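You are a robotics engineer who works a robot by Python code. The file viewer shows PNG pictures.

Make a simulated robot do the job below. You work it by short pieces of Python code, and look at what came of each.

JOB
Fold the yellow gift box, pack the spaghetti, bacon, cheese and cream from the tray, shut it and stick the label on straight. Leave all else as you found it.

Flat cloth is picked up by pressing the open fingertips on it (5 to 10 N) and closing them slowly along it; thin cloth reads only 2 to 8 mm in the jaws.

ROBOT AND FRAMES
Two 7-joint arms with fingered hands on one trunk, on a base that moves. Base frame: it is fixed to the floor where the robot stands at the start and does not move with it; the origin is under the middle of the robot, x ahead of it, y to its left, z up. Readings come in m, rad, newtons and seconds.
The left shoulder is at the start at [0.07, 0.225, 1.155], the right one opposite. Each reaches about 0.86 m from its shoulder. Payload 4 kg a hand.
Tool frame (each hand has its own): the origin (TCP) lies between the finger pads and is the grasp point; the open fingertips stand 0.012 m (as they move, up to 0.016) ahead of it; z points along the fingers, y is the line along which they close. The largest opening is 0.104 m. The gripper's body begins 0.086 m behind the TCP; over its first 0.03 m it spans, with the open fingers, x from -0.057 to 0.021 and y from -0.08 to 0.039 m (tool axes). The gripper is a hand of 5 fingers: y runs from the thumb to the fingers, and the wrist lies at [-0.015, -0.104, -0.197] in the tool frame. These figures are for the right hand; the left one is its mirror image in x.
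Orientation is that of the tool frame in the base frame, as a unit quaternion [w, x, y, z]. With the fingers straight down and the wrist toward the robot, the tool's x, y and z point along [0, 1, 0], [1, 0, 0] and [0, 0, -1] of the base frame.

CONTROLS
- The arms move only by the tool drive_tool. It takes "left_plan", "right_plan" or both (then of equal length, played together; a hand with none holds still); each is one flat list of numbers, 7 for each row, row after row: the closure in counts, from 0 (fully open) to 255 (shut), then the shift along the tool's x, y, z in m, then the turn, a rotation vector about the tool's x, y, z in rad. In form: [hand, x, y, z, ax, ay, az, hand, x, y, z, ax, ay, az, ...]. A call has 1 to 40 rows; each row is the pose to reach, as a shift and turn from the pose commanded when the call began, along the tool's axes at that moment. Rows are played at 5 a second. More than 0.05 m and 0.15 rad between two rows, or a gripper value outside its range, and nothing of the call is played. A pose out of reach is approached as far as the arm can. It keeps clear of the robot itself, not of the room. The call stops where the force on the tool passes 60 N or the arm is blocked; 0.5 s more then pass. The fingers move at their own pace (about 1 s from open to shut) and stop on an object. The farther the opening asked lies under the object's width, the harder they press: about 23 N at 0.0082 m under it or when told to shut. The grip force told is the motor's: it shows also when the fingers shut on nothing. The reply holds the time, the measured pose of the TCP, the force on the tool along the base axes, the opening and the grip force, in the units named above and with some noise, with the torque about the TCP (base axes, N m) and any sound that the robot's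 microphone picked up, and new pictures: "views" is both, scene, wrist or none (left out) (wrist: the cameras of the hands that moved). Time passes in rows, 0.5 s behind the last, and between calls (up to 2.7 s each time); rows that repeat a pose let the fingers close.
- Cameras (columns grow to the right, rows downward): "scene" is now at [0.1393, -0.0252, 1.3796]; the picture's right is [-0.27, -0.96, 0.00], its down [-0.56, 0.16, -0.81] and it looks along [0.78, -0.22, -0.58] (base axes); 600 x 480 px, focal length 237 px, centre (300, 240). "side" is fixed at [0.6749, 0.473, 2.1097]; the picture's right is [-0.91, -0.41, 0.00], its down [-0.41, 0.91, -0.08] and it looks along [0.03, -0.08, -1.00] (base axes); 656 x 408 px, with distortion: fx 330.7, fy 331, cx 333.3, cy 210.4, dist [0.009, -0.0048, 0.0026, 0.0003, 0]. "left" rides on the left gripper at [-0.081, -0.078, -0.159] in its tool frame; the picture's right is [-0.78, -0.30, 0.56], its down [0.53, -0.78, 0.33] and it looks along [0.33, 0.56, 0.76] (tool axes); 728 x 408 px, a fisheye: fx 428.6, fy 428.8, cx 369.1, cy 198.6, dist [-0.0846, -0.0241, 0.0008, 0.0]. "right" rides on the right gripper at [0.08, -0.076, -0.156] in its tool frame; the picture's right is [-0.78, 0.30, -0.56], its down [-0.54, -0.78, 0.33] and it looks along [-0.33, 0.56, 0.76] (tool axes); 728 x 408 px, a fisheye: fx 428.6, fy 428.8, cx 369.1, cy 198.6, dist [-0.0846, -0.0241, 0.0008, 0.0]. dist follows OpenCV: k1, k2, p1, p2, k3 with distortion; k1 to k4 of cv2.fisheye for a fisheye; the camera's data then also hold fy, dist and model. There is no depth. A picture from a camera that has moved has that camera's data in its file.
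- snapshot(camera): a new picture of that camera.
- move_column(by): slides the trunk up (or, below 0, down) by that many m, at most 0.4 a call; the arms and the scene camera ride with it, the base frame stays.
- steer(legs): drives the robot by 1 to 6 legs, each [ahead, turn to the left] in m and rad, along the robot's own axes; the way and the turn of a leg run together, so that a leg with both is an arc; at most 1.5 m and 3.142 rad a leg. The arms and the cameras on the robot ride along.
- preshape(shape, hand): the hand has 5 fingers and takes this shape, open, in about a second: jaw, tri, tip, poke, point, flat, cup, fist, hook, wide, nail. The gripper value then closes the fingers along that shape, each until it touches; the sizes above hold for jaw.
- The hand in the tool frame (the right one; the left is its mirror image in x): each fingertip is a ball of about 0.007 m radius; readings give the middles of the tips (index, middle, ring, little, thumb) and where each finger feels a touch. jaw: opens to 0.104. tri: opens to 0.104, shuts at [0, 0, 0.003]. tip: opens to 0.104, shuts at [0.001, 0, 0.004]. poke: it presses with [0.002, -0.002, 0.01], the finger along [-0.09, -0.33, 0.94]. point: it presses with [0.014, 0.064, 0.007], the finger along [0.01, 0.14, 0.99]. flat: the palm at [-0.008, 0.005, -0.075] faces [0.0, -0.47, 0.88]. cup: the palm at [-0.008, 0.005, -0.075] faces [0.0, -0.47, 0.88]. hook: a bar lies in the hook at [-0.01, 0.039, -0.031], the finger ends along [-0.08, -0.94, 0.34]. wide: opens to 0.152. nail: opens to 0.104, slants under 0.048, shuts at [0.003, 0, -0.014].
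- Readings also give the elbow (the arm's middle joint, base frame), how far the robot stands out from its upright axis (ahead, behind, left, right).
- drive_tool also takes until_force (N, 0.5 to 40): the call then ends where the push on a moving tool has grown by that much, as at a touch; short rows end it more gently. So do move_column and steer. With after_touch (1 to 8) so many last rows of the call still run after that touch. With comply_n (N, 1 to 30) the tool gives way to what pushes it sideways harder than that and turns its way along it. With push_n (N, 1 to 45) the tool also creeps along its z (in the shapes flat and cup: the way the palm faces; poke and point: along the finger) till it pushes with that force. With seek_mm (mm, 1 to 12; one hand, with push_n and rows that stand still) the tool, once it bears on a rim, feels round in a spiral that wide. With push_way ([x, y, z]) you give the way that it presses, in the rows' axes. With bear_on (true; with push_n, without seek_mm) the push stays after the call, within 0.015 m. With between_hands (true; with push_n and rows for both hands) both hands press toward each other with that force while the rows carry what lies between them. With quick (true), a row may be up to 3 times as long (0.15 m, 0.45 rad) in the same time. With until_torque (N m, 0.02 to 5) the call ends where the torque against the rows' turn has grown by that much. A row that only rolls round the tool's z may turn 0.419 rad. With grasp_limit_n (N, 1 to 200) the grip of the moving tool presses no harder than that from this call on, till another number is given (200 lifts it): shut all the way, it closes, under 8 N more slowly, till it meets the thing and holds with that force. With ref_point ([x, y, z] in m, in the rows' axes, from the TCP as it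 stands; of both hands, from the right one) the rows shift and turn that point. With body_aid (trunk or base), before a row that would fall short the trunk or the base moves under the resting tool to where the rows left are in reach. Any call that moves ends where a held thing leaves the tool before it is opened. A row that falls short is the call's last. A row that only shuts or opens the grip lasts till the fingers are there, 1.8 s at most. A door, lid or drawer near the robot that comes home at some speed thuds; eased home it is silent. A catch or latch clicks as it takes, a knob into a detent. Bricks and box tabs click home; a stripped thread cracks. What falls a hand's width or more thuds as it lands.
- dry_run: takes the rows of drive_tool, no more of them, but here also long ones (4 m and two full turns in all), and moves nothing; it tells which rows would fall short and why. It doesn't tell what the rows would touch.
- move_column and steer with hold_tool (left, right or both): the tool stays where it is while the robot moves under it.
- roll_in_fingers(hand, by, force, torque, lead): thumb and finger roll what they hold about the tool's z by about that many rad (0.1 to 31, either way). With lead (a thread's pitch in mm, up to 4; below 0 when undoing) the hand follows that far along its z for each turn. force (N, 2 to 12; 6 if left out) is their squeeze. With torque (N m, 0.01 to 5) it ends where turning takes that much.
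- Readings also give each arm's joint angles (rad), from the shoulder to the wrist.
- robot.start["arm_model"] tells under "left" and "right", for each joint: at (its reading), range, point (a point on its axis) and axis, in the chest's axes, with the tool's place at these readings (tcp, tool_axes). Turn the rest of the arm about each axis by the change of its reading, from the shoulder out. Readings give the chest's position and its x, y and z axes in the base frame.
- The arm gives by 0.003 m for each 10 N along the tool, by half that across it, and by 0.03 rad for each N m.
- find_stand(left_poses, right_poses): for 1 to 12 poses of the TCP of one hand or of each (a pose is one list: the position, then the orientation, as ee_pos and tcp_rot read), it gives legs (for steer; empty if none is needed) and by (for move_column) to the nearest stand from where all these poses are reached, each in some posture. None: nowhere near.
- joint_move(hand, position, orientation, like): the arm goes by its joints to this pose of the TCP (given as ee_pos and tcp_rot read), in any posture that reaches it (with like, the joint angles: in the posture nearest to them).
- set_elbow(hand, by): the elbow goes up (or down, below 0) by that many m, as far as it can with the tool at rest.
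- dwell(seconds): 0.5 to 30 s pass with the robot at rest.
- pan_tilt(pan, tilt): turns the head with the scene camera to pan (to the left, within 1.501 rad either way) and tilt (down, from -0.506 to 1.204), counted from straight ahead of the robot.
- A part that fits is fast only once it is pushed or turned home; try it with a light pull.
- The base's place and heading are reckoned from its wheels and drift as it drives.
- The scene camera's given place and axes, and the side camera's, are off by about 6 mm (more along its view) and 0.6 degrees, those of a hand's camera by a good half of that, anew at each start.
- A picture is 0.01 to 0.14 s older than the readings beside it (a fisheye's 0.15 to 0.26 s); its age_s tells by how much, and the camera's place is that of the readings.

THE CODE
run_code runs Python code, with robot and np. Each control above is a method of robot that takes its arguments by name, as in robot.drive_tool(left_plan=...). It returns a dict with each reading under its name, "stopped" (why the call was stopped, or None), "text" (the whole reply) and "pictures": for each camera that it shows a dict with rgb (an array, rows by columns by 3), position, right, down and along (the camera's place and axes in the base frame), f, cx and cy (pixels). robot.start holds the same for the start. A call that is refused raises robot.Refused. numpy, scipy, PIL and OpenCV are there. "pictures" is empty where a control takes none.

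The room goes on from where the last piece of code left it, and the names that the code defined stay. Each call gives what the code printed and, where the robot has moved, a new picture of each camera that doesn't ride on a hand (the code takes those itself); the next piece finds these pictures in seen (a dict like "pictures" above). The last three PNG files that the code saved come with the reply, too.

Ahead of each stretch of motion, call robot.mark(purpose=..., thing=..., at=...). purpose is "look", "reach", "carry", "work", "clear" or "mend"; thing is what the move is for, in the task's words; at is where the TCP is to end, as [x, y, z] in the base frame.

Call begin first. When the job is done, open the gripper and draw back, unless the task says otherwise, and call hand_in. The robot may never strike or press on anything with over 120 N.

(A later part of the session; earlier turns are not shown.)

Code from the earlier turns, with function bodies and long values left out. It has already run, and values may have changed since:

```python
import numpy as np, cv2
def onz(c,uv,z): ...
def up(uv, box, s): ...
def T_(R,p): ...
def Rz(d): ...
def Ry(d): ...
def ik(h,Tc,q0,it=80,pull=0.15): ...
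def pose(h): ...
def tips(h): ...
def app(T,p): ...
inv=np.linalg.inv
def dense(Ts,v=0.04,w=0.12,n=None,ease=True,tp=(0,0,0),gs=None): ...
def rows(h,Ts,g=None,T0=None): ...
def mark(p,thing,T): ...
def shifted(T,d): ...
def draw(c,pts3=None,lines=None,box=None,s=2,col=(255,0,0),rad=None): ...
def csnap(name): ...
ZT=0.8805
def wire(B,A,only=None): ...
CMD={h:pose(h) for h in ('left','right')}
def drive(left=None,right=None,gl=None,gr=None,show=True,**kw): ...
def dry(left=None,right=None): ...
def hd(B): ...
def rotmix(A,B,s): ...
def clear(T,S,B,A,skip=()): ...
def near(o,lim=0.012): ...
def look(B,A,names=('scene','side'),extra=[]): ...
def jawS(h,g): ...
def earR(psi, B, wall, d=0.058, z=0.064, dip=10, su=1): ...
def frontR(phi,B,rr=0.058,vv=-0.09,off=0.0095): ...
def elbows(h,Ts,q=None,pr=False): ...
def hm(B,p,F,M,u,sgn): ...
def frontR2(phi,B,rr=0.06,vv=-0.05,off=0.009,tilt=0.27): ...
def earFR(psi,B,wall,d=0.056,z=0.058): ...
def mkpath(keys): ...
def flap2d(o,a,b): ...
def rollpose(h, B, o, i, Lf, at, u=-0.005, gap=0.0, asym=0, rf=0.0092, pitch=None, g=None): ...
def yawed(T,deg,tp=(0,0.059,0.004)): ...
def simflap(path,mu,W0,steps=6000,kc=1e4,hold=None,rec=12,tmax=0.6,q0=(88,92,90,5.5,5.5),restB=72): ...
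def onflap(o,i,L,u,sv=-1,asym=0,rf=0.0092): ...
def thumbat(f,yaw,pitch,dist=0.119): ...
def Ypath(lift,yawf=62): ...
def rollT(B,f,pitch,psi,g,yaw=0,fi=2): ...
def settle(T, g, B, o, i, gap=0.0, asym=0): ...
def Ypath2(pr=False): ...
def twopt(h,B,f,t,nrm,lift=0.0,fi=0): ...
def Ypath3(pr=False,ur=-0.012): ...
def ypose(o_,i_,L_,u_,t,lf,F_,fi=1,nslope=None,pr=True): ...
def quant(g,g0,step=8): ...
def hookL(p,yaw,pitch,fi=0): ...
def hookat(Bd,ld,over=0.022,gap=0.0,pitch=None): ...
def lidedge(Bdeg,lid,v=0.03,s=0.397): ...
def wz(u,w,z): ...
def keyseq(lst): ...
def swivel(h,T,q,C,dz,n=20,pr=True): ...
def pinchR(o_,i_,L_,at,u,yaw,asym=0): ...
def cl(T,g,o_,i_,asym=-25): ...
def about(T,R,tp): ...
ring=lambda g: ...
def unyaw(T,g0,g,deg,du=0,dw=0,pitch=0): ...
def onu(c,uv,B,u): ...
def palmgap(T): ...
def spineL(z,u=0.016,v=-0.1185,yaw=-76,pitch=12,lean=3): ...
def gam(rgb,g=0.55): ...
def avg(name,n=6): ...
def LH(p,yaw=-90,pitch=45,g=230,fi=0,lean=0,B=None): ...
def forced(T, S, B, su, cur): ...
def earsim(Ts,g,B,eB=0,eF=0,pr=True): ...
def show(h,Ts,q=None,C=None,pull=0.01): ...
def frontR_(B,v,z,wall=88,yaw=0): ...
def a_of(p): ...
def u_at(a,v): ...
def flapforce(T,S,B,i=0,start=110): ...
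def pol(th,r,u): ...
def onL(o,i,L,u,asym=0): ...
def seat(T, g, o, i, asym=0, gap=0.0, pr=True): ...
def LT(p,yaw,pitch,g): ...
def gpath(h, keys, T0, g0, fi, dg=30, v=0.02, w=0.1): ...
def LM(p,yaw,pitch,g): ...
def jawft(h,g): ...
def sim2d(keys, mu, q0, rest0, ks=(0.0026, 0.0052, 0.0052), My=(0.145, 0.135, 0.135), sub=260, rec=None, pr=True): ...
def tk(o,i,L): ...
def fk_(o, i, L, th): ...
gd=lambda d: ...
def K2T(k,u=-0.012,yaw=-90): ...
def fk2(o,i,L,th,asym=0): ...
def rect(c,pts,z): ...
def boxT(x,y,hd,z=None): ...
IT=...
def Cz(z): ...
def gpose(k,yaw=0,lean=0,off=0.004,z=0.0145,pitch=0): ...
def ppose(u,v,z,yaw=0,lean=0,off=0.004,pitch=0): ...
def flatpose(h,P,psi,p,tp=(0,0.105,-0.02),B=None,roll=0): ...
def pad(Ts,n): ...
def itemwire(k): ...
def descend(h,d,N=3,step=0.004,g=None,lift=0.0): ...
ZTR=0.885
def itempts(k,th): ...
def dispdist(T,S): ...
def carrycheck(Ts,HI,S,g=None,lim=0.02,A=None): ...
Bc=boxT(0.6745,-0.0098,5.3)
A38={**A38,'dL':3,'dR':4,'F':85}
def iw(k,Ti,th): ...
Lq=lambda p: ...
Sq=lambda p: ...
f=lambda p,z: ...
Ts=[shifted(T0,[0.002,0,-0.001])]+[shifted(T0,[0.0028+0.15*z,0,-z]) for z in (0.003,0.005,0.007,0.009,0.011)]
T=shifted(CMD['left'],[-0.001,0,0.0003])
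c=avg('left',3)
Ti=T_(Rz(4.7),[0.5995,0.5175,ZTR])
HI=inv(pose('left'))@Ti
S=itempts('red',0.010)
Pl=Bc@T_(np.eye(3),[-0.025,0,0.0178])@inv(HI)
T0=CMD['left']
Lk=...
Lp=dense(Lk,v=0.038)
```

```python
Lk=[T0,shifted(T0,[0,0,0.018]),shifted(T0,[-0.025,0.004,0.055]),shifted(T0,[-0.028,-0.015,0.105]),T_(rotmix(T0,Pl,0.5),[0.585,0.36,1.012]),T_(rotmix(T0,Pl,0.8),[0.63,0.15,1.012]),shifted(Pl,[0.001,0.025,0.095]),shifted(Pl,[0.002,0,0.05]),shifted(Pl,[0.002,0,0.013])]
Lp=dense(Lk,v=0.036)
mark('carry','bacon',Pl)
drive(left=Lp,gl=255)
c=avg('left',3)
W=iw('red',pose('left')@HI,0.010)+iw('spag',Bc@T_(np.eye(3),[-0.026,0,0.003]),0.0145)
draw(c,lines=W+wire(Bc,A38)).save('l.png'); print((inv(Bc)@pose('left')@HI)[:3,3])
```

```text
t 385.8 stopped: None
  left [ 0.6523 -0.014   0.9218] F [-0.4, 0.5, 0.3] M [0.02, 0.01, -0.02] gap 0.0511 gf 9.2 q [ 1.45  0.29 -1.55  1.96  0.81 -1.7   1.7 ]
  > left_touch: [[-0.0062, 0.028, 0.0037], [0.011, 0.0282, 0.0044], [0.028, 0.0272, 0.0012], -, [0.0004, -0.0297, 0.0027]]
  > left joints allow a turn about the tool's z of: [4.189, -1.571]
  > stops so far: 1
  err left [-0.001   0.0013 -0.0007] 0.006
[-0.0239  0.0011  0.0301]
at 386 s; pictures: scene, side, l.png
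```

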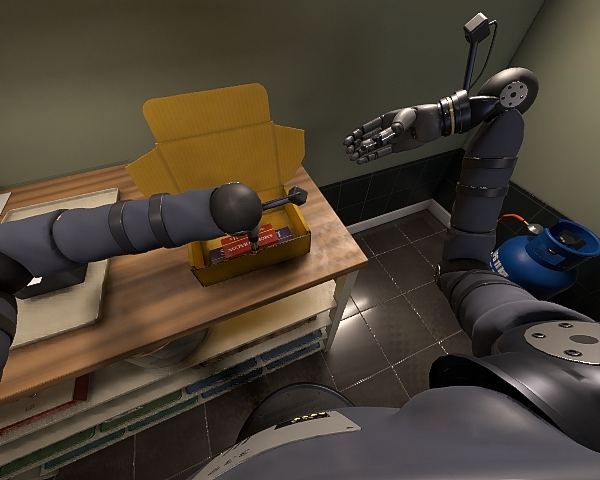

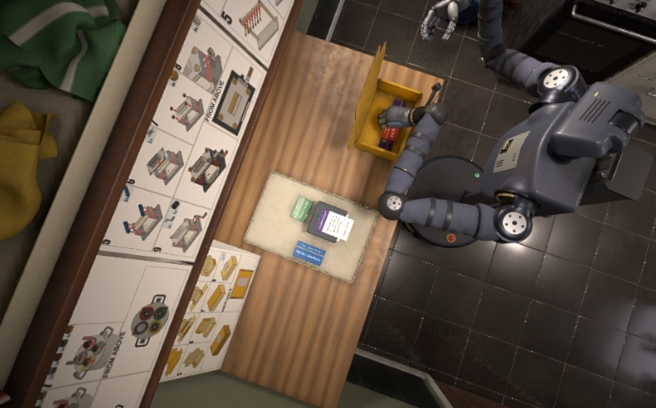

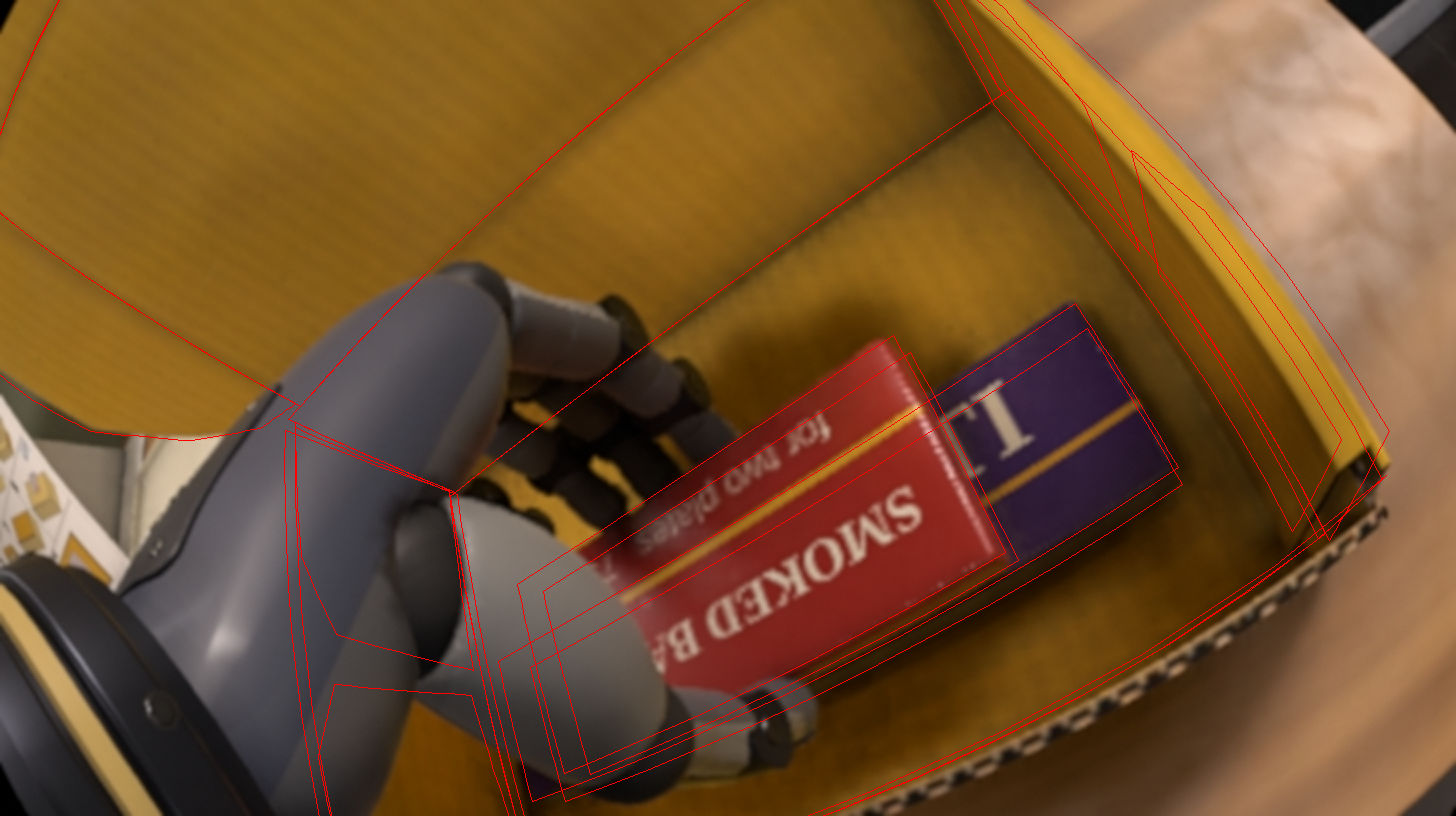

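```python
T0=CMD['left']; Ts=[shifted(T0,[-0.002,0,-0.004]),shifted(T0,[-0.003,0,-0.008])]+[shifted(T0,[-0.003,0,-z]) for z in (0.011,0.0135,0.016,0.018)]
drive(left=Ts,gl=255,until_force=2.5)
print((inv(Bc)@pose('left')@HI)[:3,3])
DISP=T_(Rz(3.3),[0.7225,0.4255,ZT])
q0=np.array([1.41,0.55,-0.93,0.3,1.67,-1.61,-2.05])
for yaw in (-90,-85):
  for lean in (8,11,14,17):
    G=gpose('green',yaw,lean,off=0.005,z=0.0115,pitch=1.0)
    o=[]
    for z in (1.152,1.10):
        q,e,m=ik('left',inv(Cz(z))@G,q0,100,0.05); o.append('e%.4f elb%.2f'%(e,q[3]))
    print(yaw,lean,o,'disp %.0f'%(dispdist(G,jawS('left',20))*1000))
```

```text
t 387.5 stopped: stopped in row 6 (left hand): the force on the tool changed by as much as was asked; the commanded pose now lies on the row's line, as far along as the tool got
  left [ 0.6472 -0.0154  0.9103] F [0.0, 0.0, 0.9] M [0.02, -0.06, 0.02] gap 0.0511 gf 9.2 q [ 1.43  0.29 -1.57  1.96  0.79 -1.7   1.71]
  > left_touch: [[-0.0053, 0.0279, 0.0039], [0.0091, 0.0283, 0.0043], [0.0281, 0.0266, 0.0], -, [-0.0005, -0.0303, 0.0021]]
  > left joints allow a turn about the tool's z of: [4.189, -1.571]
  > stops so far: 1
  > stopped in row 6 (left hand): the force on the tool changed by as much as was asked; the commanded pose now lies on the row's line, as far along as the tool got
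[-0.0291  0.0002  0.0186]
-90 8 ['e0.0144 elb0.33', 'e0.0118 elb0.33'] disp 13
-90 11 ['e0.0052 elb0.22', 'e0.0018 elb0.13'] disp 10
-90 14 ['e0.0000 elb0.34', 'e0.0000 elb0.41'] disp 6
-90 17 ['e0.0000 elb0.51', 'e0.0000 elb0.56'] disp 2
-85 8 ['e0.0048 elb0.21', 'e0.0017 elb0.13'] disp 13
-85 11 ['e0.0000 elb0.36', 'e0.0000 elb0.43'] disp 9
-85 14 ['e0.0000 elb0.54', 'e0.0000 elb0.58'] disp 5
-85 17 ['e0.0000 elb0.65', 'e0.0000 elb0.69'] disp 1
at 387 s; pictures: scene, side
```

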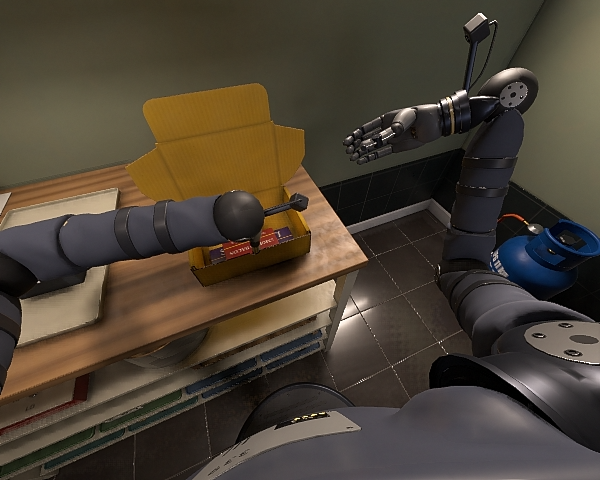

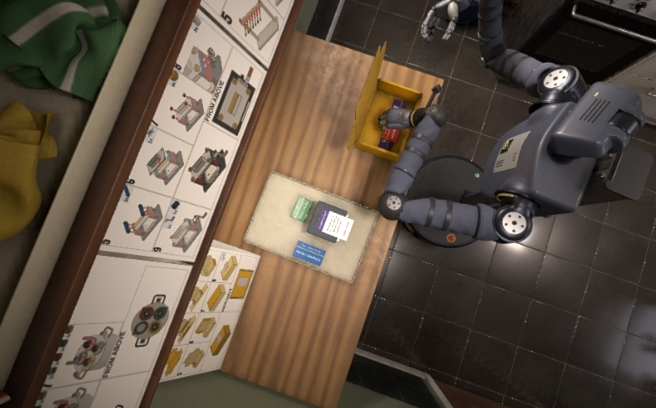

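```python
Gc=gpose('green',-84,10.5,off=0.001,z=0.0115,pitch=1.0)
T0=CMD['left']; T1=shifted(T0,[0.001,0,-0.0005])
Lk=[shifted(T1,[0.002,0,0.0]),shifted(T1,[0.003,0,0.04]),shifted(T0,[0.004,0.008,0.082]),T_(rotmix(T0,Gc,0.2),[0.65,0.12,1.015]),T_(rotmix(T0,Gc,0.55),[0.68,0.27,1.025]),T_(rotmix(T0,Gc,0.92),[0.79,0.39,1.015]),shifted(Gc,[0,0,0.085])]
Lp2=dense(Lk,v=0.04)
gs=quant(list(np.interp(np.arange(len(Lp2)),[0,3,12],[85,85,8])),85)
for T,g in zip(Lp2+[shifted(Gc,[0,0,0.04]),Gc],gs+[8,8]): print(T[:3,3].round(3),g,near(clear(T,jawS('left',g),Bc,A38),0.025),'disp %.0f'%(dispdist(T,jawS('left',g))*1000))
dry(left=Lp2+[shifted(Gc,[0,0,0.04]),Gc,shifted(Gc,[0.005,0.003,-0.004])]); elbows('left',Lp2+[Gc])
```

```text
[ 0.651 -0.015  0.927] 85 F:9(36) disp 323
[ 0.651 -0.015  0.959] 85 F:12(36) disp 325
[ 0.651 -0.007  0.993] 85  disp 320
[0.651 0.019 1.003] 85  disp 300
[0.65  0.062 1.01 ] 76  disp 265
[0.65  0.106 1.014] 68  disp 229
[0.651 0.14  1.017] 59  disp 204
[0.654 0.173 1.02 ] 51  disp 182
[0.66  0.204 1.022] 42 dL:24(13) disp 148
[0.668 0.234 1.024] 34  disp 116
[0.677 0.262 1.025] 25  disp 87
[0.689 0.288 1.025] 17  disp 64
[0.707 0.313 1.024] 8  disp 53
[0.729 0.337 1.022] 8  disp 49
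[0.754 0.359 1.02 ] 8  disp 48
[0.779 0.381 1.017] 8  disp 46
[0.803 0.4   1.008] 8  disp 41
[0.82  0.413 0.99 ] 8  disp 39
[0.827 0.418 0.981] 8  disp 43
[0.827 0.418 0.936] 8  disp 27
[0.827 0.418 0.896] 8 table:6(0) disp 13
dry: left hand would fall short: row 22 (row 22: the arm is stretched; short by 0.009 m and 0.0 rad; no clear posture reaches the last pose from here; it does with the base 0.1 m ahead and 0.0 to the left; it does with the tool turned by [0.401, -0.332, 0.07] rad about the base axes; with body_aid the robot looks for a place from which the rows are in reach)
left fingertips at the last pose, as now bent (base frame): [[0.832, 0.389, 0.887], [0.849, 0.389, 0.889], [0.864, 0.391, 0.897], [0.877, 0.397, 0.912], [0.831, 0.457, 0.888]]
left elbow end [0.512 0.397 1.114] forearm-table [173, 191, 211, 216, 217, 216, 214, 216, 221, 226, 229, 230, 226, 218, 210, 205, 205, 207, 212, 162] q [ 1.42  0.6  -1.23  0.26  1.98 -1.54 -1.92] m 0.22
at 387 s; pictures: scene, side
```

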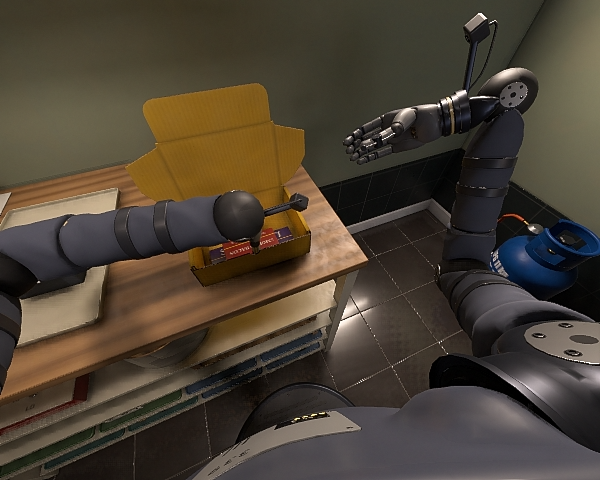

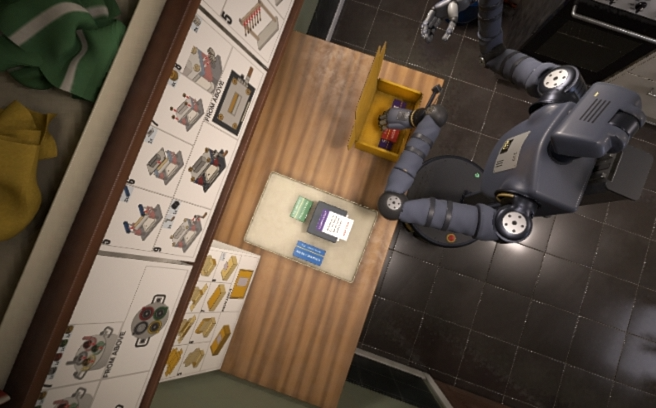

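```python
for yaw,lean,off in ((-82,11.5,0.002),(-82,13,0.002),(-80,11.5,0.002),(-80,13,0.003)):
    G=gpose('green',yaw,lean,off=off,z=0.0115,pitch=1.0)
    r=robot.dry_run(left_plan=rows('left',Lp2[::2]+[shifted(G,[0,0,0.08]),shifted(G,[0,0,0.04]),G,shifted(G,[0.004,0.002,-0.003]),shifted(G,[0.015,0.008,-0.003])],None,CMD['left']))
    print(yaw,lean,off,r['text'][:130],'| disp %.0f'%(dispdist(G,jawS('left',8))*1000)); print(app(G,jawft('left',48)).round(4))
```

```text
-82 11.5 0.002 left hand would fall short: row 15 (row 15: the arm is stretched; short by 0.01 m and 0.0 rad; no clear posture reaches the last p | disp 9
[[0.8277 0.3682 0.8918]
 [0.8444 0.3705 0.8944]
 [0.86   0.3718 0.9017]
 [0.8708 0.3757 0.922 ]
 [0.8198 0.4675 0.8923]]
-82 13 0.002 left hand would fall short: row 15 (row 15: joint 4 at its end (1 is at the shoulder); short by 0.005 m and 0.0 rad; no clear post | disp 8
[[0.8278 0.3682 0.8917]
 [0.8444 0.3705 0.8947]
 [0.8599 0.3718 0.9024]
 [0.8701 0.3756 0.923 ]
 [0.8199 0.4675 0.8923]]
-80 11.5 0.002 left hand would fall short: row 15 (row 15: the arm is stretched; short by 0.006 m and 0.0 rad; no clear posture reaches the last  | disp 8
[[0.8294 0.3682 0.8918]
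 [0.846  0.3711 0.8944]
 [0.8616 0.3729 0.9017]
 [0.8722 0.3772 0.922 ]
 [0.8181 0.4672 0.8923]]
-80 13 0.003 every row is in reach
left fingertips at the last pose, as now bent (base frame): [[0.842, 0.393, 0.888], [0.859, 0.395, 0.89], [0 | disp 5
[[0.8286 0.3681 0.8914]
 [0.8451 0.371  0.8945]
 [0.8605 0.3727 0.9022]
 [0.8706 0.3769 0.9227]
 [0.8173 0.467  0.8921]]
at 387 s; pictures: scene, side
```

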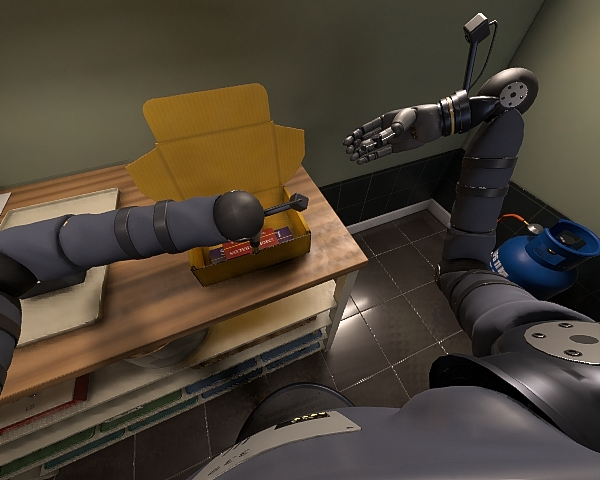

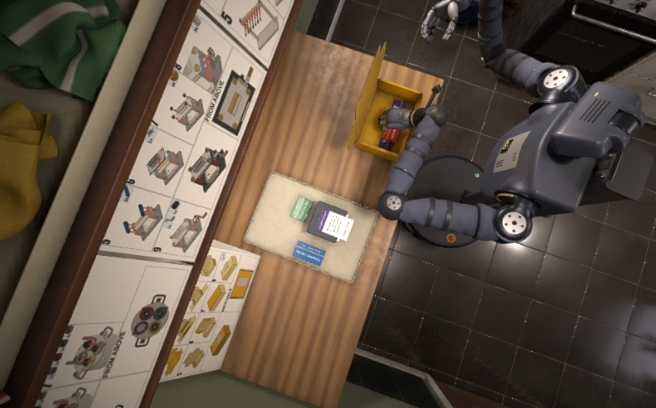

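```python
Gc=gpose('green',-82.5,12,off=0.002,z=0.0115,pitch=1.0)
Lk=[shifted(T1,[0.003,0,0.0]),shifted(T1,[0.004,0,0.04]),shifted(T0,[0.005,0.008,0.082]),T_(rotmix(T0,Gc,0.2),[0.648,0.12,1.015]),T_(rotmix(T0,Gc,0.55),[0.678,0.27,1.025]),T_(rotmix(T0,Gc,0.92),[0.79,0.39,1.012]),shifted(Gc,[0,0,0.06])]
Lp2=dense(Lk,v=0.04)
gs=quant(list(np.interp(np.arange(len(Lp2)),[0,3,12],[85,85,6])),85)
print(min(dispdist(T,jawS('left',g)) for T,g in zip(Lp2,gs)),min(min(v[0] for v in clear(T,jawS('left',g),Bc,A38).values()) for T,g in zip(Lp2,gs)))
mark('clear','bacon',T1)
drive(left=[T1,T1],gl=[85,85])
mark('reach','cheese',Gc)
drive(left=Lp2,gl=gs)
c=avg('left',3); draw(c,pts3=tips('left'),rad=0.007,lines=itemwire('green')).save('l.png'); look(Bc,A38); print(tips('left'))
```

```text
0.02961915379394963 0.010021371254639463
t 388.3 stopped: None
  left [ 0.6472 -0.0157  0.91  ] F [-1.1, -0.1, -0.4] M [0.01, 0.02, -0.04] gap 0.0604 gf 0.1 q [ 1.43  0.29 -1.57  1.96  0.79 -1.7   1.71]
  > left joints allow a turn about the tool's z of: [4.189, -1.571]
  > stops so far: 1
  err left [-0.001  -0.0003  0.0002] 0.0
t 392.6 stopped: None
  left [0.828  0.4154 0.9559] F [0.0, 0.4, 0.0] M [-0.01, 0.01, 0.01] gap 0.0958 gf 0.1 q [ 1.47  0.71 -1.17  0.5   1.92 -1.55 -1.73]
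  > left joints allow a turn about the tool's z of: [0.0, -3.84]
  > stops so far: 1
  err left [ 0.0019 -0.0023 -0.0002] 0.01
[[0.83   0.3601 0.9518]
 [0.8465 0.3604 0.9557]
 [0.8627 0.3613 0.9612]
 [0.8726 0.3666 0.9825]
 [0.8209 0.4729 0.9526]]
at 393 s; pictures: scene, side, l.png, a.png
```

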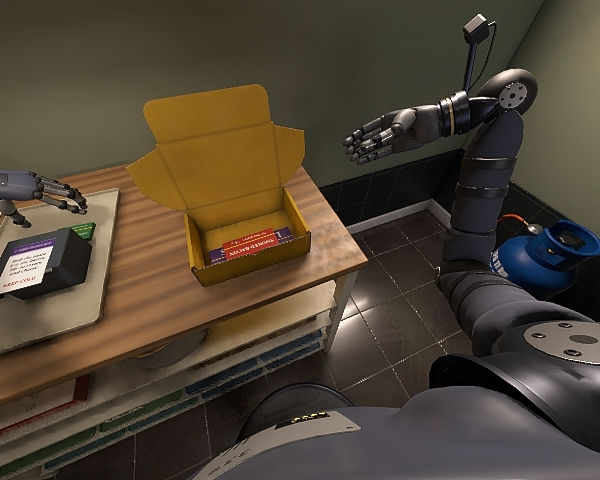

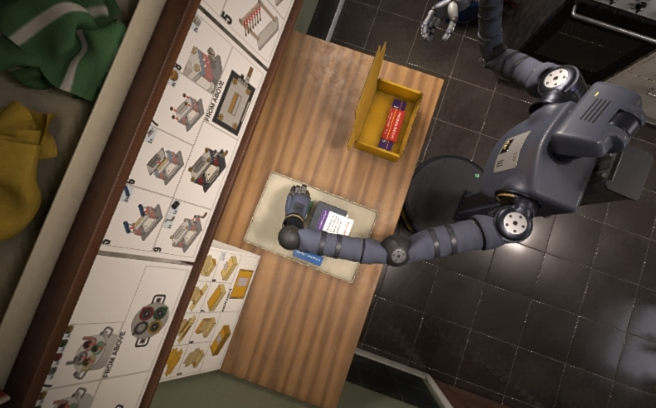

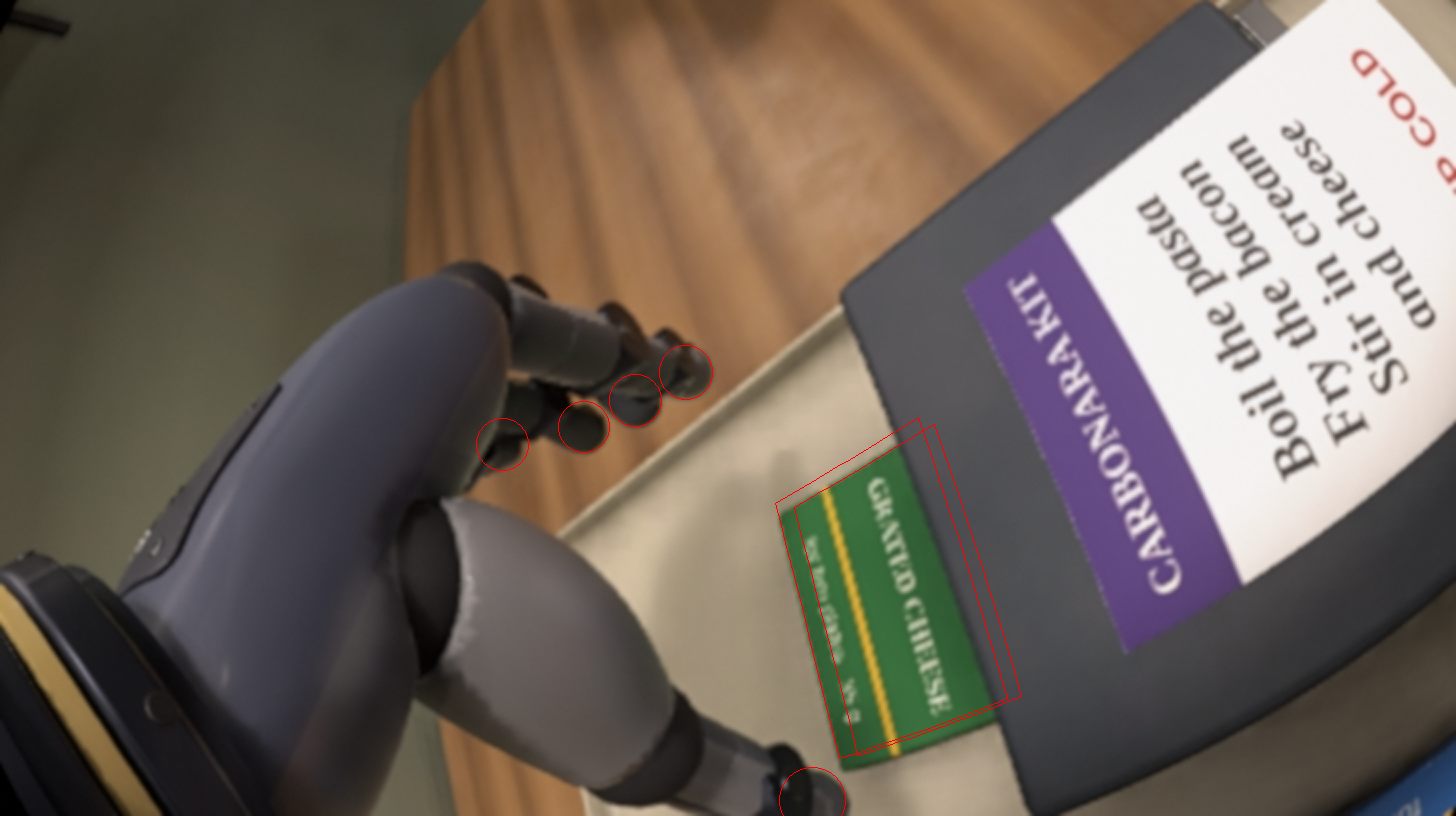

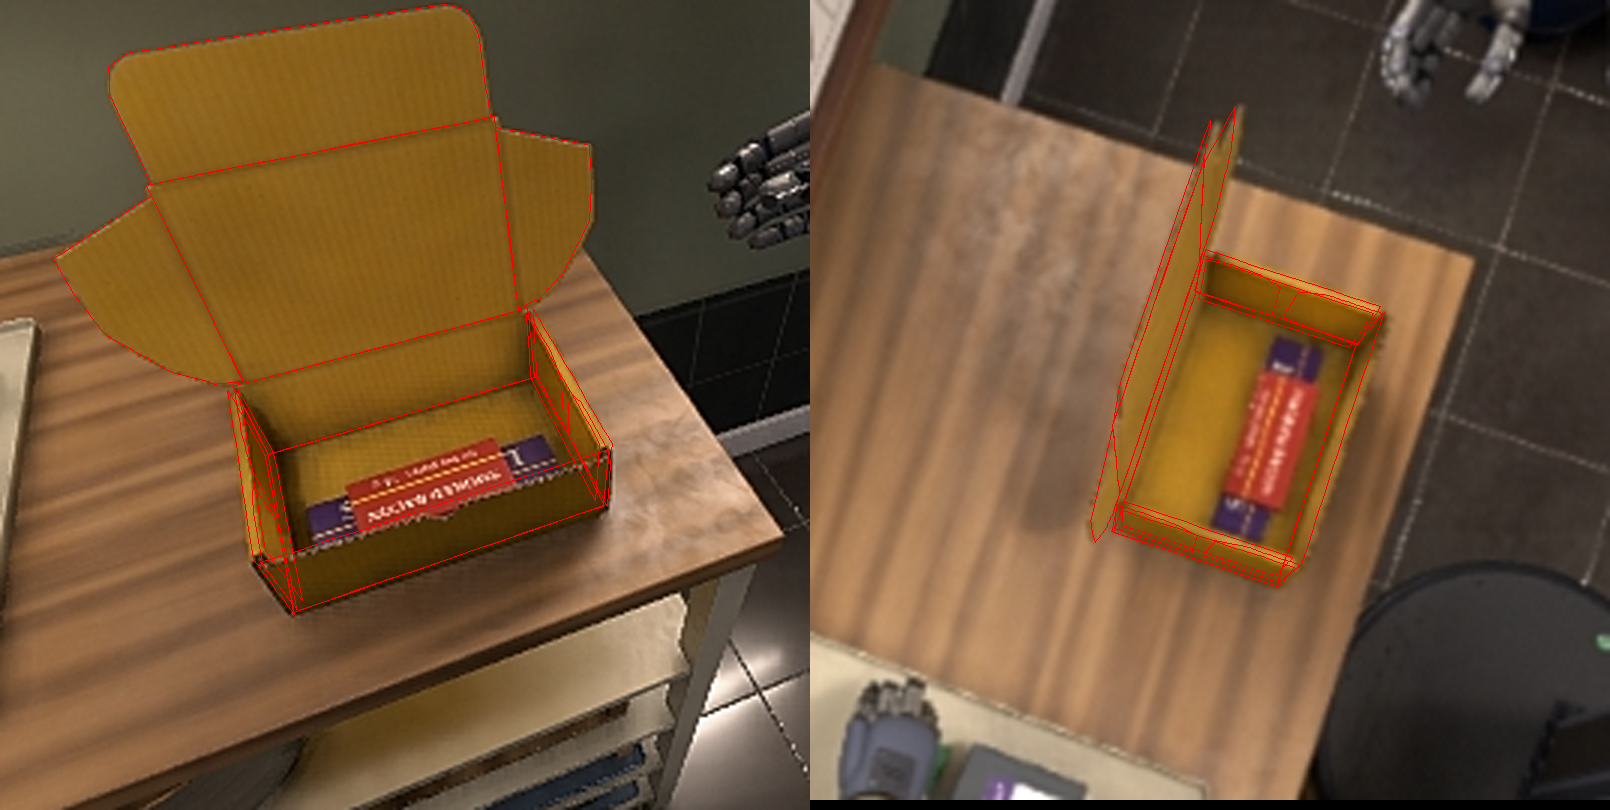

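```python
CLC=avg('left',6)
f=lambda p,z:onz(CLC,up(p,(0,0),2),z).round(4)
print([f(p,0.895) for p in ((779,514),(843,772),(897,444),(997,722))])
print('disp',[f(p,0.9555) for p in ((840,296),(1030,812))],'label',[f(p,0.9575) for p in ((963,288),(1125,654),(1052,217),(1244,586))])
print([csnap('left')['position'] for i in range(4)])
print(pose('left')[:3,3],CMD['left'][:3,3])
```

```text
[array([0.8553, 0.3805, 0.895 ]), array([0.8554, 0.4643, 0.895 ]), array([0.8083, 0.3803, 0.895 ]), array([0.8039, 0.4648, 0.895 ])]
disp [array([0.778 , 0.3727, 0.9555]), array([0.7716, 0.4879, 0.9555])] label [array([0.7503, 0.3905, 0.9575]), array([0.7462, 0.4672, 0.9575]), array([0.7273, 0.3887, 0.9575]), array([0.7231, 0.4661, 0.9575])]
[array([0.7047, 0.4797, 1.0919]), array([0.7047, 0.4797, 1.0919]), array([0.7047, 0.4797, 1.0919]), array([0.7047, 0.4797, 1.0919])]
[0.828  0.4154 0.9559] [0.8261 0.4177 0.9561]
at 393 s; pictures: none, as the robot has not moved
```

```python
IT['green'].update(c=[0.827,0.4222])
T0=CMD['left']; T1=shifted(T0,[-0.003,0.0052,-0.049])
Ts=dense([T0,shifted(T0,[-0.002,0.004,-0.025]),T1],v=0.022)
dry(left=Ts+[shifted(T1,[0,0,-0.015])])
drive(left=Ts,gl=6)
c=avg('left',3); draw(c,pts3=tips('left'),rad=0.007,lines=itemwire('green')).save('l.png'); print(tips('left'))
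```

```text
dry: every row is in reach
left fingertips at the last pose, as now bent (base frame): [[0.827, 0.368, 0.887], [0.843, 0.368, 0.891], [0.859, 0.369, 0.897], [0.87, 0.374, 0.919], [0.818, 0.481, 0.889]]
t 394.0 stopped: None
  left [0.8242 0.4215 0.9085] F [-0.9, 0.4, -0.3] M [-0.03, -0.03, -0.01] gap 0.0958 gf 0.1 q [ 1.38  0.7  -1.14  0.46  1.92 -1.5  -1.8 ]
  > left joints allow a turn about the tool's z of: [0.0, -3.84]
  > stops so far: 1
  err left [ 0.0011 -0.0014  0.0014] 0.01
[[0.8263 0.3662 0.9045]
 [0.8428 0.3665 0.9083]
 [0.859  0.3675 0.9139]
 [0.8689 0.3728 0.9351]
 [0.817  0.479  0.9052]]
at 394 s; pictures: scene, side, l.png
```

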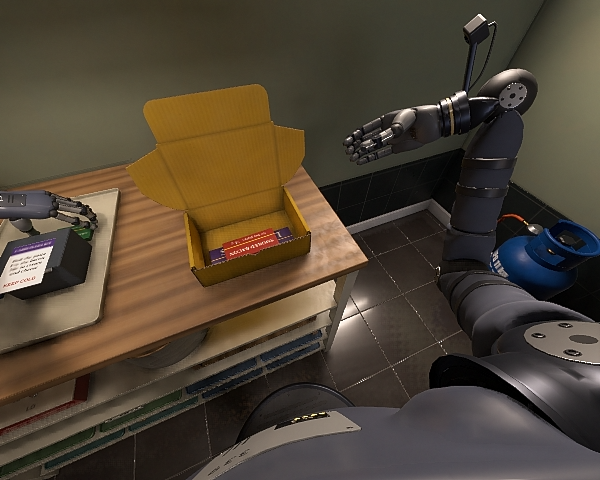

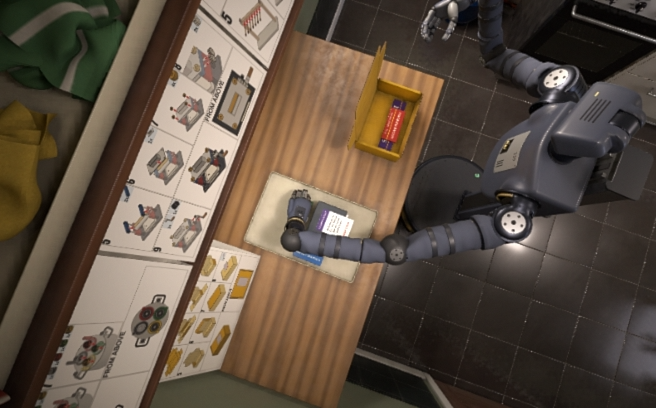

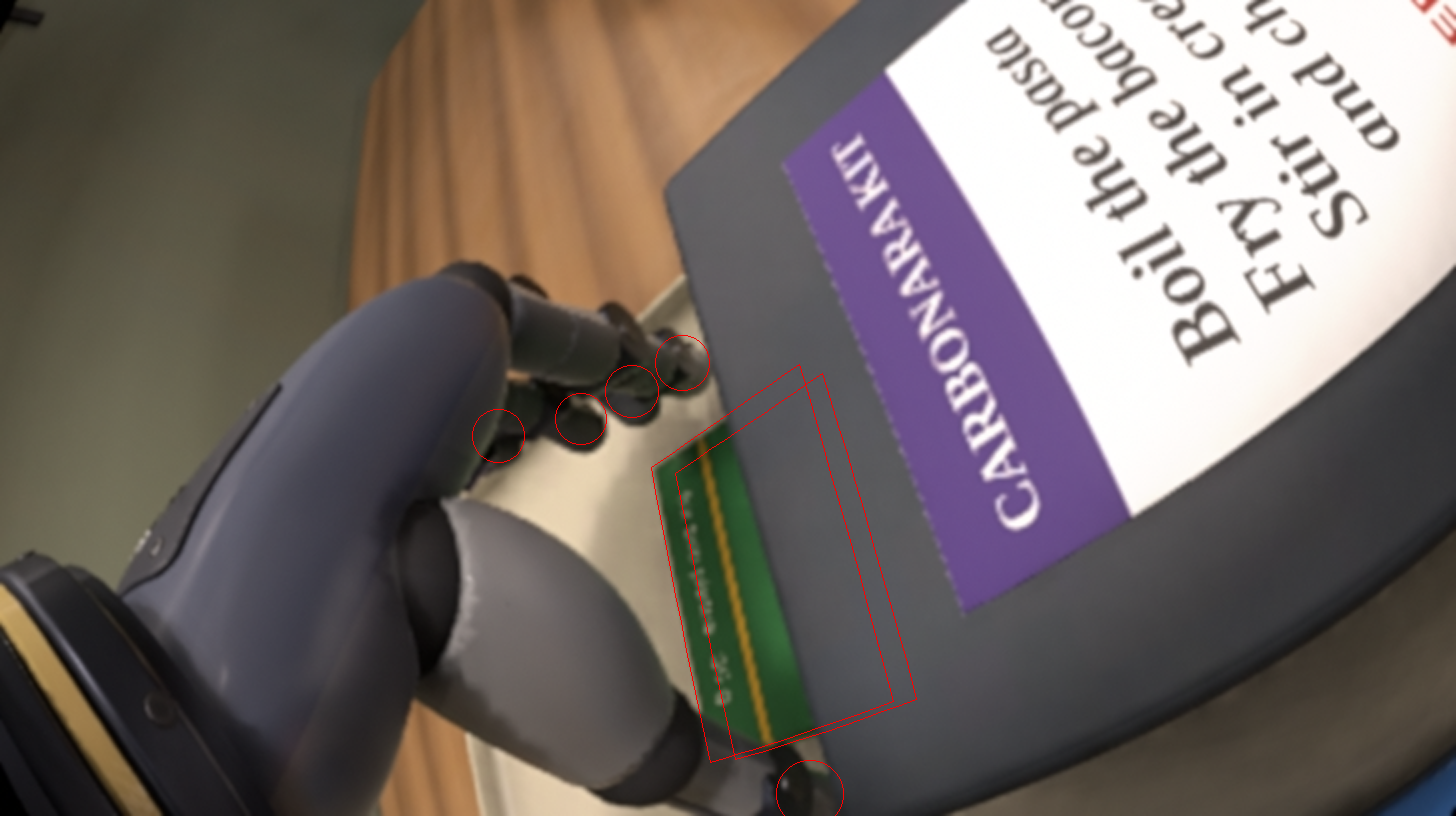

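```python
T0=CMD['left']; Ts=[shifted(T0,[0.001,0,-0.004]),shifted(T0,[0.0015,0,-0.008])]+[shifted(T0,[0.0015,0,-z]) for z in (0.0105,0.013,0.0155,0.018)]
r=drive(left=Ts,gl=6,until_force=2.5); print(tips('left'))
```

```text
t 395.8 stopped: stopped in row 6 (left hand): the force on the tool changed by as much as was asked; the commanded pose now lies on the row's line, as far along as the tool got
  left [0.8268 0.4228 0.8937] F [0.0, 0.7, 0.6] M [0.0, -0.02, -0.03] gap 0.096 gf 0.1 q [ 1.37  0.66 -1.13  0.38  1.91 -1.5  -1.86]
  > left_touch: [-, -, -, -, [-0.0008, -0.0584, 0.0087]]
  > left joints allow a turn about the tool's z of: [0.0, -3.84]
  > stops so far: 1
  > stopped in row 6 (left hand): the force on the tool changed by as much as was asked; the commanded pose now lies on the row's line, as far along as the tool got
[[0.8289 0.3644 0.8904]
 [0.8454 0.3678 0.8935]
 [0.8616 0.3688 0.8991]
 [0.8715 0.3741 0.9203]
 [0.8196 0.4803 0.8904]]
at 396 s; pictures: scene, side
```

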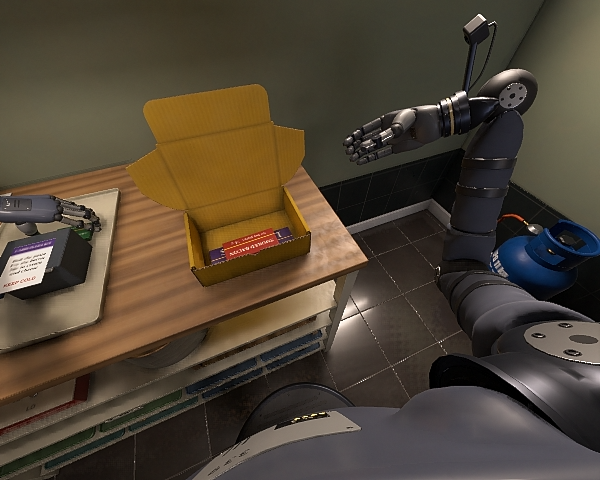

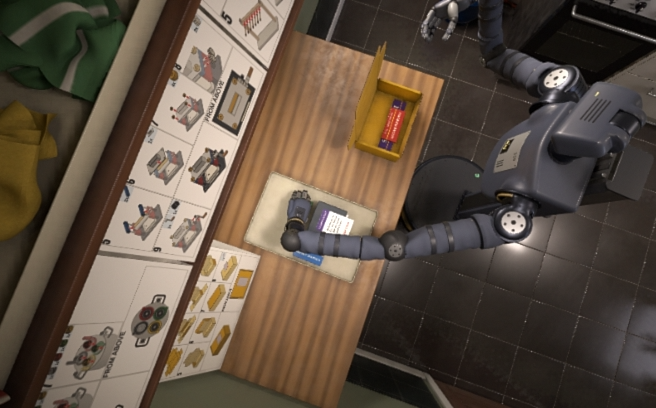

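```python
T=shifted(CMD['left'],[0,0,0.0008])
drive(left=[T,T,T],gl=[40,255,255],grasp_limit_n=8)
print(tips('left'))
c=avg('left',3); draw(c,pts3=tips('left'),rad=0.007,lines=itemwire('green'),box=(220,130,500,408),s=4).save('l.png')
```

```text
t 396.9 stopped: None
  left [0.8253 0.4236 0.897 ] F [0.3, 0.3, 2.8] M [0.03, -0.04, 0.02] gap 0.0791 gf 7.8 q [ 1.37  0.66 -1.13  0.39  1.91 -1.5  -1.85]
  > left_mean force: [-0.26, 0.05, 1.97]
  > left_touch: [[-0.0059, 0.0434, 0.0049], [0.0115, 0.0445, 0.0039], [0.0251, 0.046, 0.0053], -, [-0.0008, -0.0467, 0.0047]]
  > right_mean force: [0.07, 0.03, 0.12]
  > left joints allow a turn about the tool's z of: [0.0, -3.84]
  > stops so far: 1
  err left [-0.0015  0.0008  0.0025] 0.0
[[0.8263 0.3745 0.8931]
 [0.8428 0.376  0.897 ]
 [0.858  0.3803 0.9033]
 [0.8687 0.3891 0.9178]
 [0.8195 0.472  0.8943]]
at 397 s; pictures: scene, side, l.png
```

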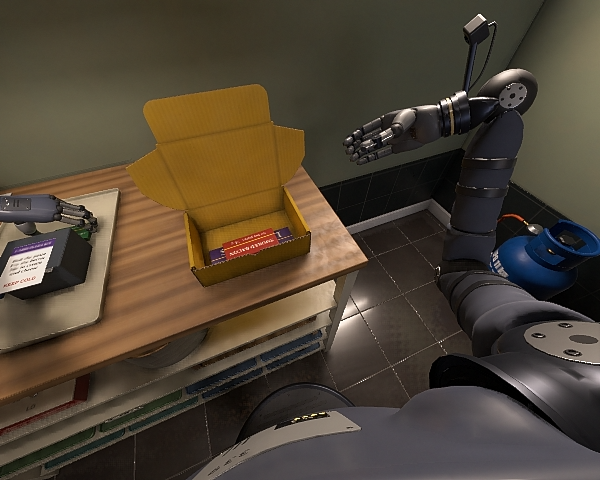

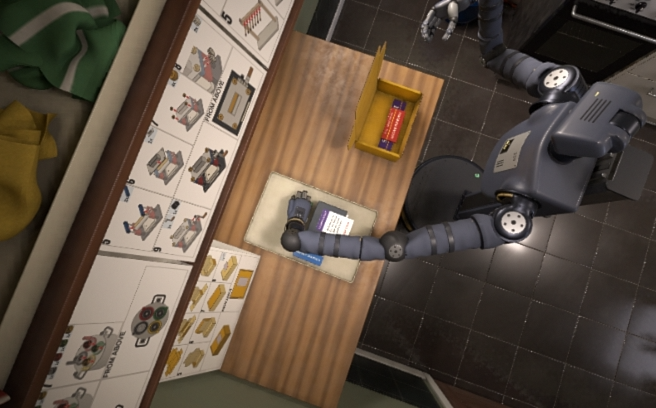

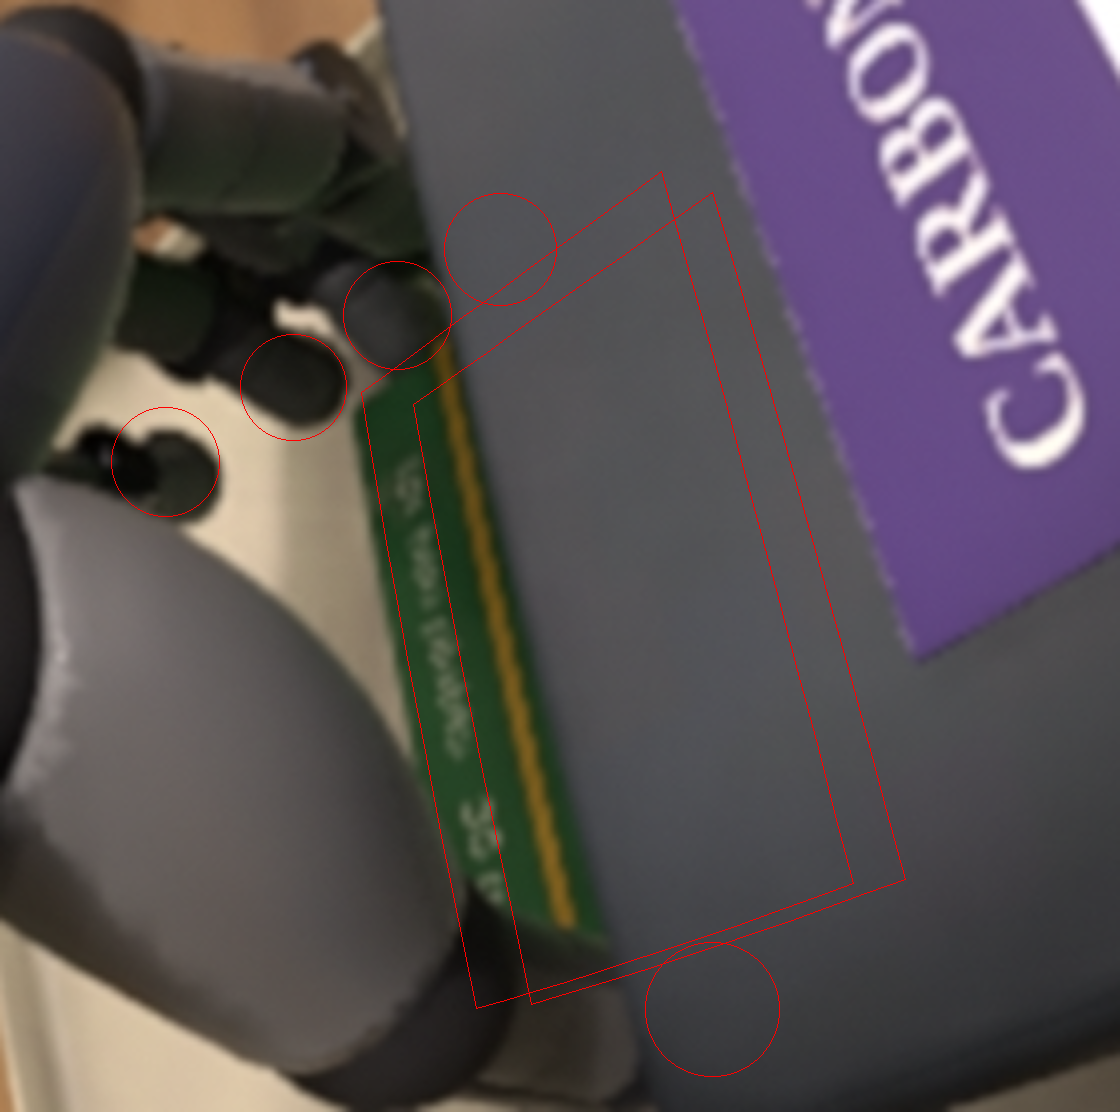

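```python
Ti=T_(Rz(0.5),[0.8275,0.4232,ZTR+0.001]); HI=inv(pose('left'))@Ti; S=itempts('green',0.010)
Pl=Bc@T_(np.eye(3),[0.034,0,0.003])@inv(HI)
T0=CMD['left']
Lk=[T0,shifted(T0,[-0.001,0,0.04]),shifted(T0,[-0.008,-0.012,0.098]),T_(rotmix(T0,Pl,0.3),[0.76,0.35,1.008]),T_(rotmix(T0,Pl,0.6),[0.675,0.24,1.008]),T_(rotmix(T0,Pl,0.9),[0.672,0.11,1.008]),shifted(Pl,[-0.008,0.015,0.1]),shifted(Pl,[-0.002,0,0.07])]
Lp=dense(Lk,v=0.036); carrycheck(Lp+[shifted(Pl,[0,0,0.03]),Pl],HI,S,lim=0.025); dry(left=Lp+[Pl])
```

```text
0 [0.827 0.423 0.91 ] item: table:19(0) disp 21 | hand: table:19(0) disp 16
1 [0.826 0.423 0.939] item:  disp 20 | hand:  disp 26
2 [0.822 0.417 0.978] item:  disp 18 | hand:  disp 37
3 [0.814 0.405 0.997] item:  disp 27 | hand:  disp 40
4 [0.79  0.381 1.005] item:  disp 34 | hand:  disp 36
5 [0.762 0.353 1.008] item:  disp 37 | hand:  disp 39
6 [0.737 0.327 1.008] item:  disp 38 | hand:  disp 38
7 [0.71  0.301 1.008] item:  disp 43 | hand:  disp 41
8 [0.687 0.274 1.008] item:  disp 61 | hand:  disp 55
9 [0.675 0.245 1.008] item:  disp 85 | hand:  disp 77
10 [0.674 0.213 1.008] item:  disp 114 | hand: dL:18(27) disp 105
11 [0.673 0.178 1.008] item:  disp 147 | hand: dL:23(27) disp 137
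12 [0.672 0.142 1.008] item:  disp 182 | hand:  disp 171
13 [0.672 0.108 1.008] item:  disp 215 | hand:  disp 205
14 [0.678 0.071 1.006] item:  disp 251 | hand:  disp 240
15 [0.688 0.036 1.002] item:  disp 287 | hand: lid:21(27) disp 275
16 [0.698 0.009 0.995] item:  disp 313 | hand: lid:13(27) disp 296
17 [ 0.702 -0.003  0.976] item: lid:24(20) B:24(4) disp 324 | hand: lid:8(27) B:23(18) disp 292
18 [ 0.704 -0.006  0.964] item: B:22(4) lid:23(36) disp 328 | hand: lid:5(27) B:16(18) disp 288
19 [ 0.706 -0.006  0.924] item: B:18(4) disp 328 | hand: B:0(27) lid:4(29) disp 266
20 [ 0.706 -0.006  0.894] item: floor:-1(0) table:3(0) B:17(4) disp 328 | hand: B:-1(27) floor:-1(0) table:3(0) lid:8(31) disp 252
dry: every row is in reach
left fingertips at the last pose, as now bent (base frame): [[0.709, -0.055, 0.889], [0.726, -0.052, 0.892], [0.74, -0.046, 0.899], [0.75, -0.036, 0.914], [0.695, 0.042, 0.89]]
at 397 s; pictures: scene, side
```

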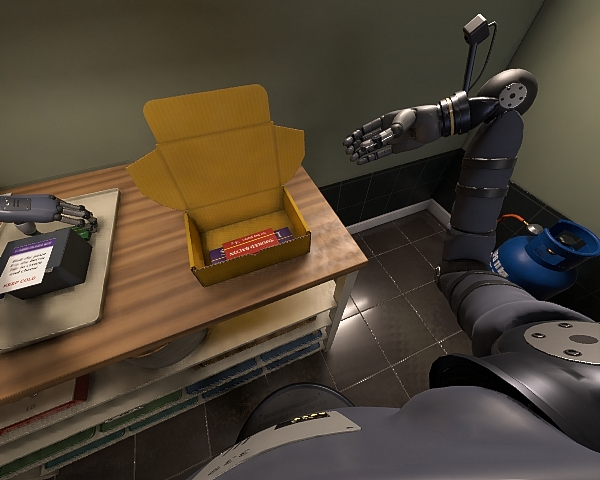

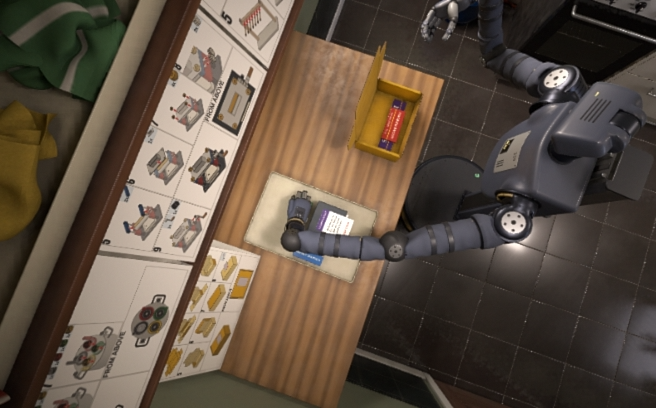

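```python
Pl=Bc@T_(Rz(-3)@Ry(-5),[0.033,0,0.005])@inv(HI)
Lk=[T0,shifted(T0,[0.0,0,0.04]),shifted(T0,[-0.006,-0.012,0.10]),T_(rotmix(T0,Pl,0.3),[0.76,0.35,1.012]),T_(rotmix(T0,Pl,0.6),[0.672,0.24,1.012]),T_(rotmix(T0,Pl,0.9),[0.672,0.11,1.012]),shifted(Pl,[-0.008,0.015,0.1]),shifted(Pl,[-0.002,0,0.07])]
Lp=dense(Lk,v=0.036); carrycheck(Lp[-4:]+[shifted(Pl,[0,0,0.03]),Pl],HI,S,lim=0.025)
mark('carry','cheese',Pl)
drive(left=Lp,gl=255)
c=avg('left',3)
WI=iw('red',Bc@T_(np.eye(3),[-0.029,0,0.0178]),0.010)+iw('spag',Bc@T_(np.eye(3),[-0.026,0,0.003]),0.0145)
W=iw('green',pose('left')@HI,0.010)+WI
draw(c,lines=W+wire(Bc,A38)).save('l.png'); print((inv(Bc)@pose('left')@HI)[:3,3]); look(Bc,None,extra=W)
```

```text
0 [0.687 0.036 1.005] item:  disp 287 | hand:  disp 274
1 [0.696 0.009 0.996] item:  disp 314 | hand: lid:20(27) disp 294
2 [ 0.7   -0.003  0.978] item: lid:24(32) B:24(32) disp 325 | hand: lid:14(27) disp 290
3 [ 0.702 -0.006  0.966] item: B:21(32) lid:22(32) disp 328 | hand: lid:12(27) B:22(18) disp 286
4 [ 0.704 -0.006  0.926] item: B:18(32) disp 328 | hand: B:6(27) lid:9(28) disp 264
5 [ 0.704 -0.006  0.896] item: floor:-1(1) table:3(1) B:16(32) disp 328 | hand: floor:1(0) B:5(27) table:5(0) lid:16(31) disp 250
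t 401.1 stopped: None
  left [ 0.6977 -0.0058  0.9642] F [0.1, 0.3, -0.9] M [-0.01, -0.02, -0.01] gap 0.0807 gf 8.4 q [ 1.38  0.54 -1.32  1.81  1.31 -1.04 -0.25]
  > left_touch: [[-0.0048, 0.0438, 0.0041], [0.0108, 0.0451, 0.0043], [0.0259, 0.0462, 0.0063], -, [-0.0002, -0.0411, 0.0034]]
  > left joints allow a turn about the tool's z of: [2.793, -1.745]
  > stops so far: 1
  err left [-0.0045  0.0007 -0.0021] 0.003
[0.0266 0.0013 0.0729]
at 401 s; pictures: scene, side, l.png, a.png
```

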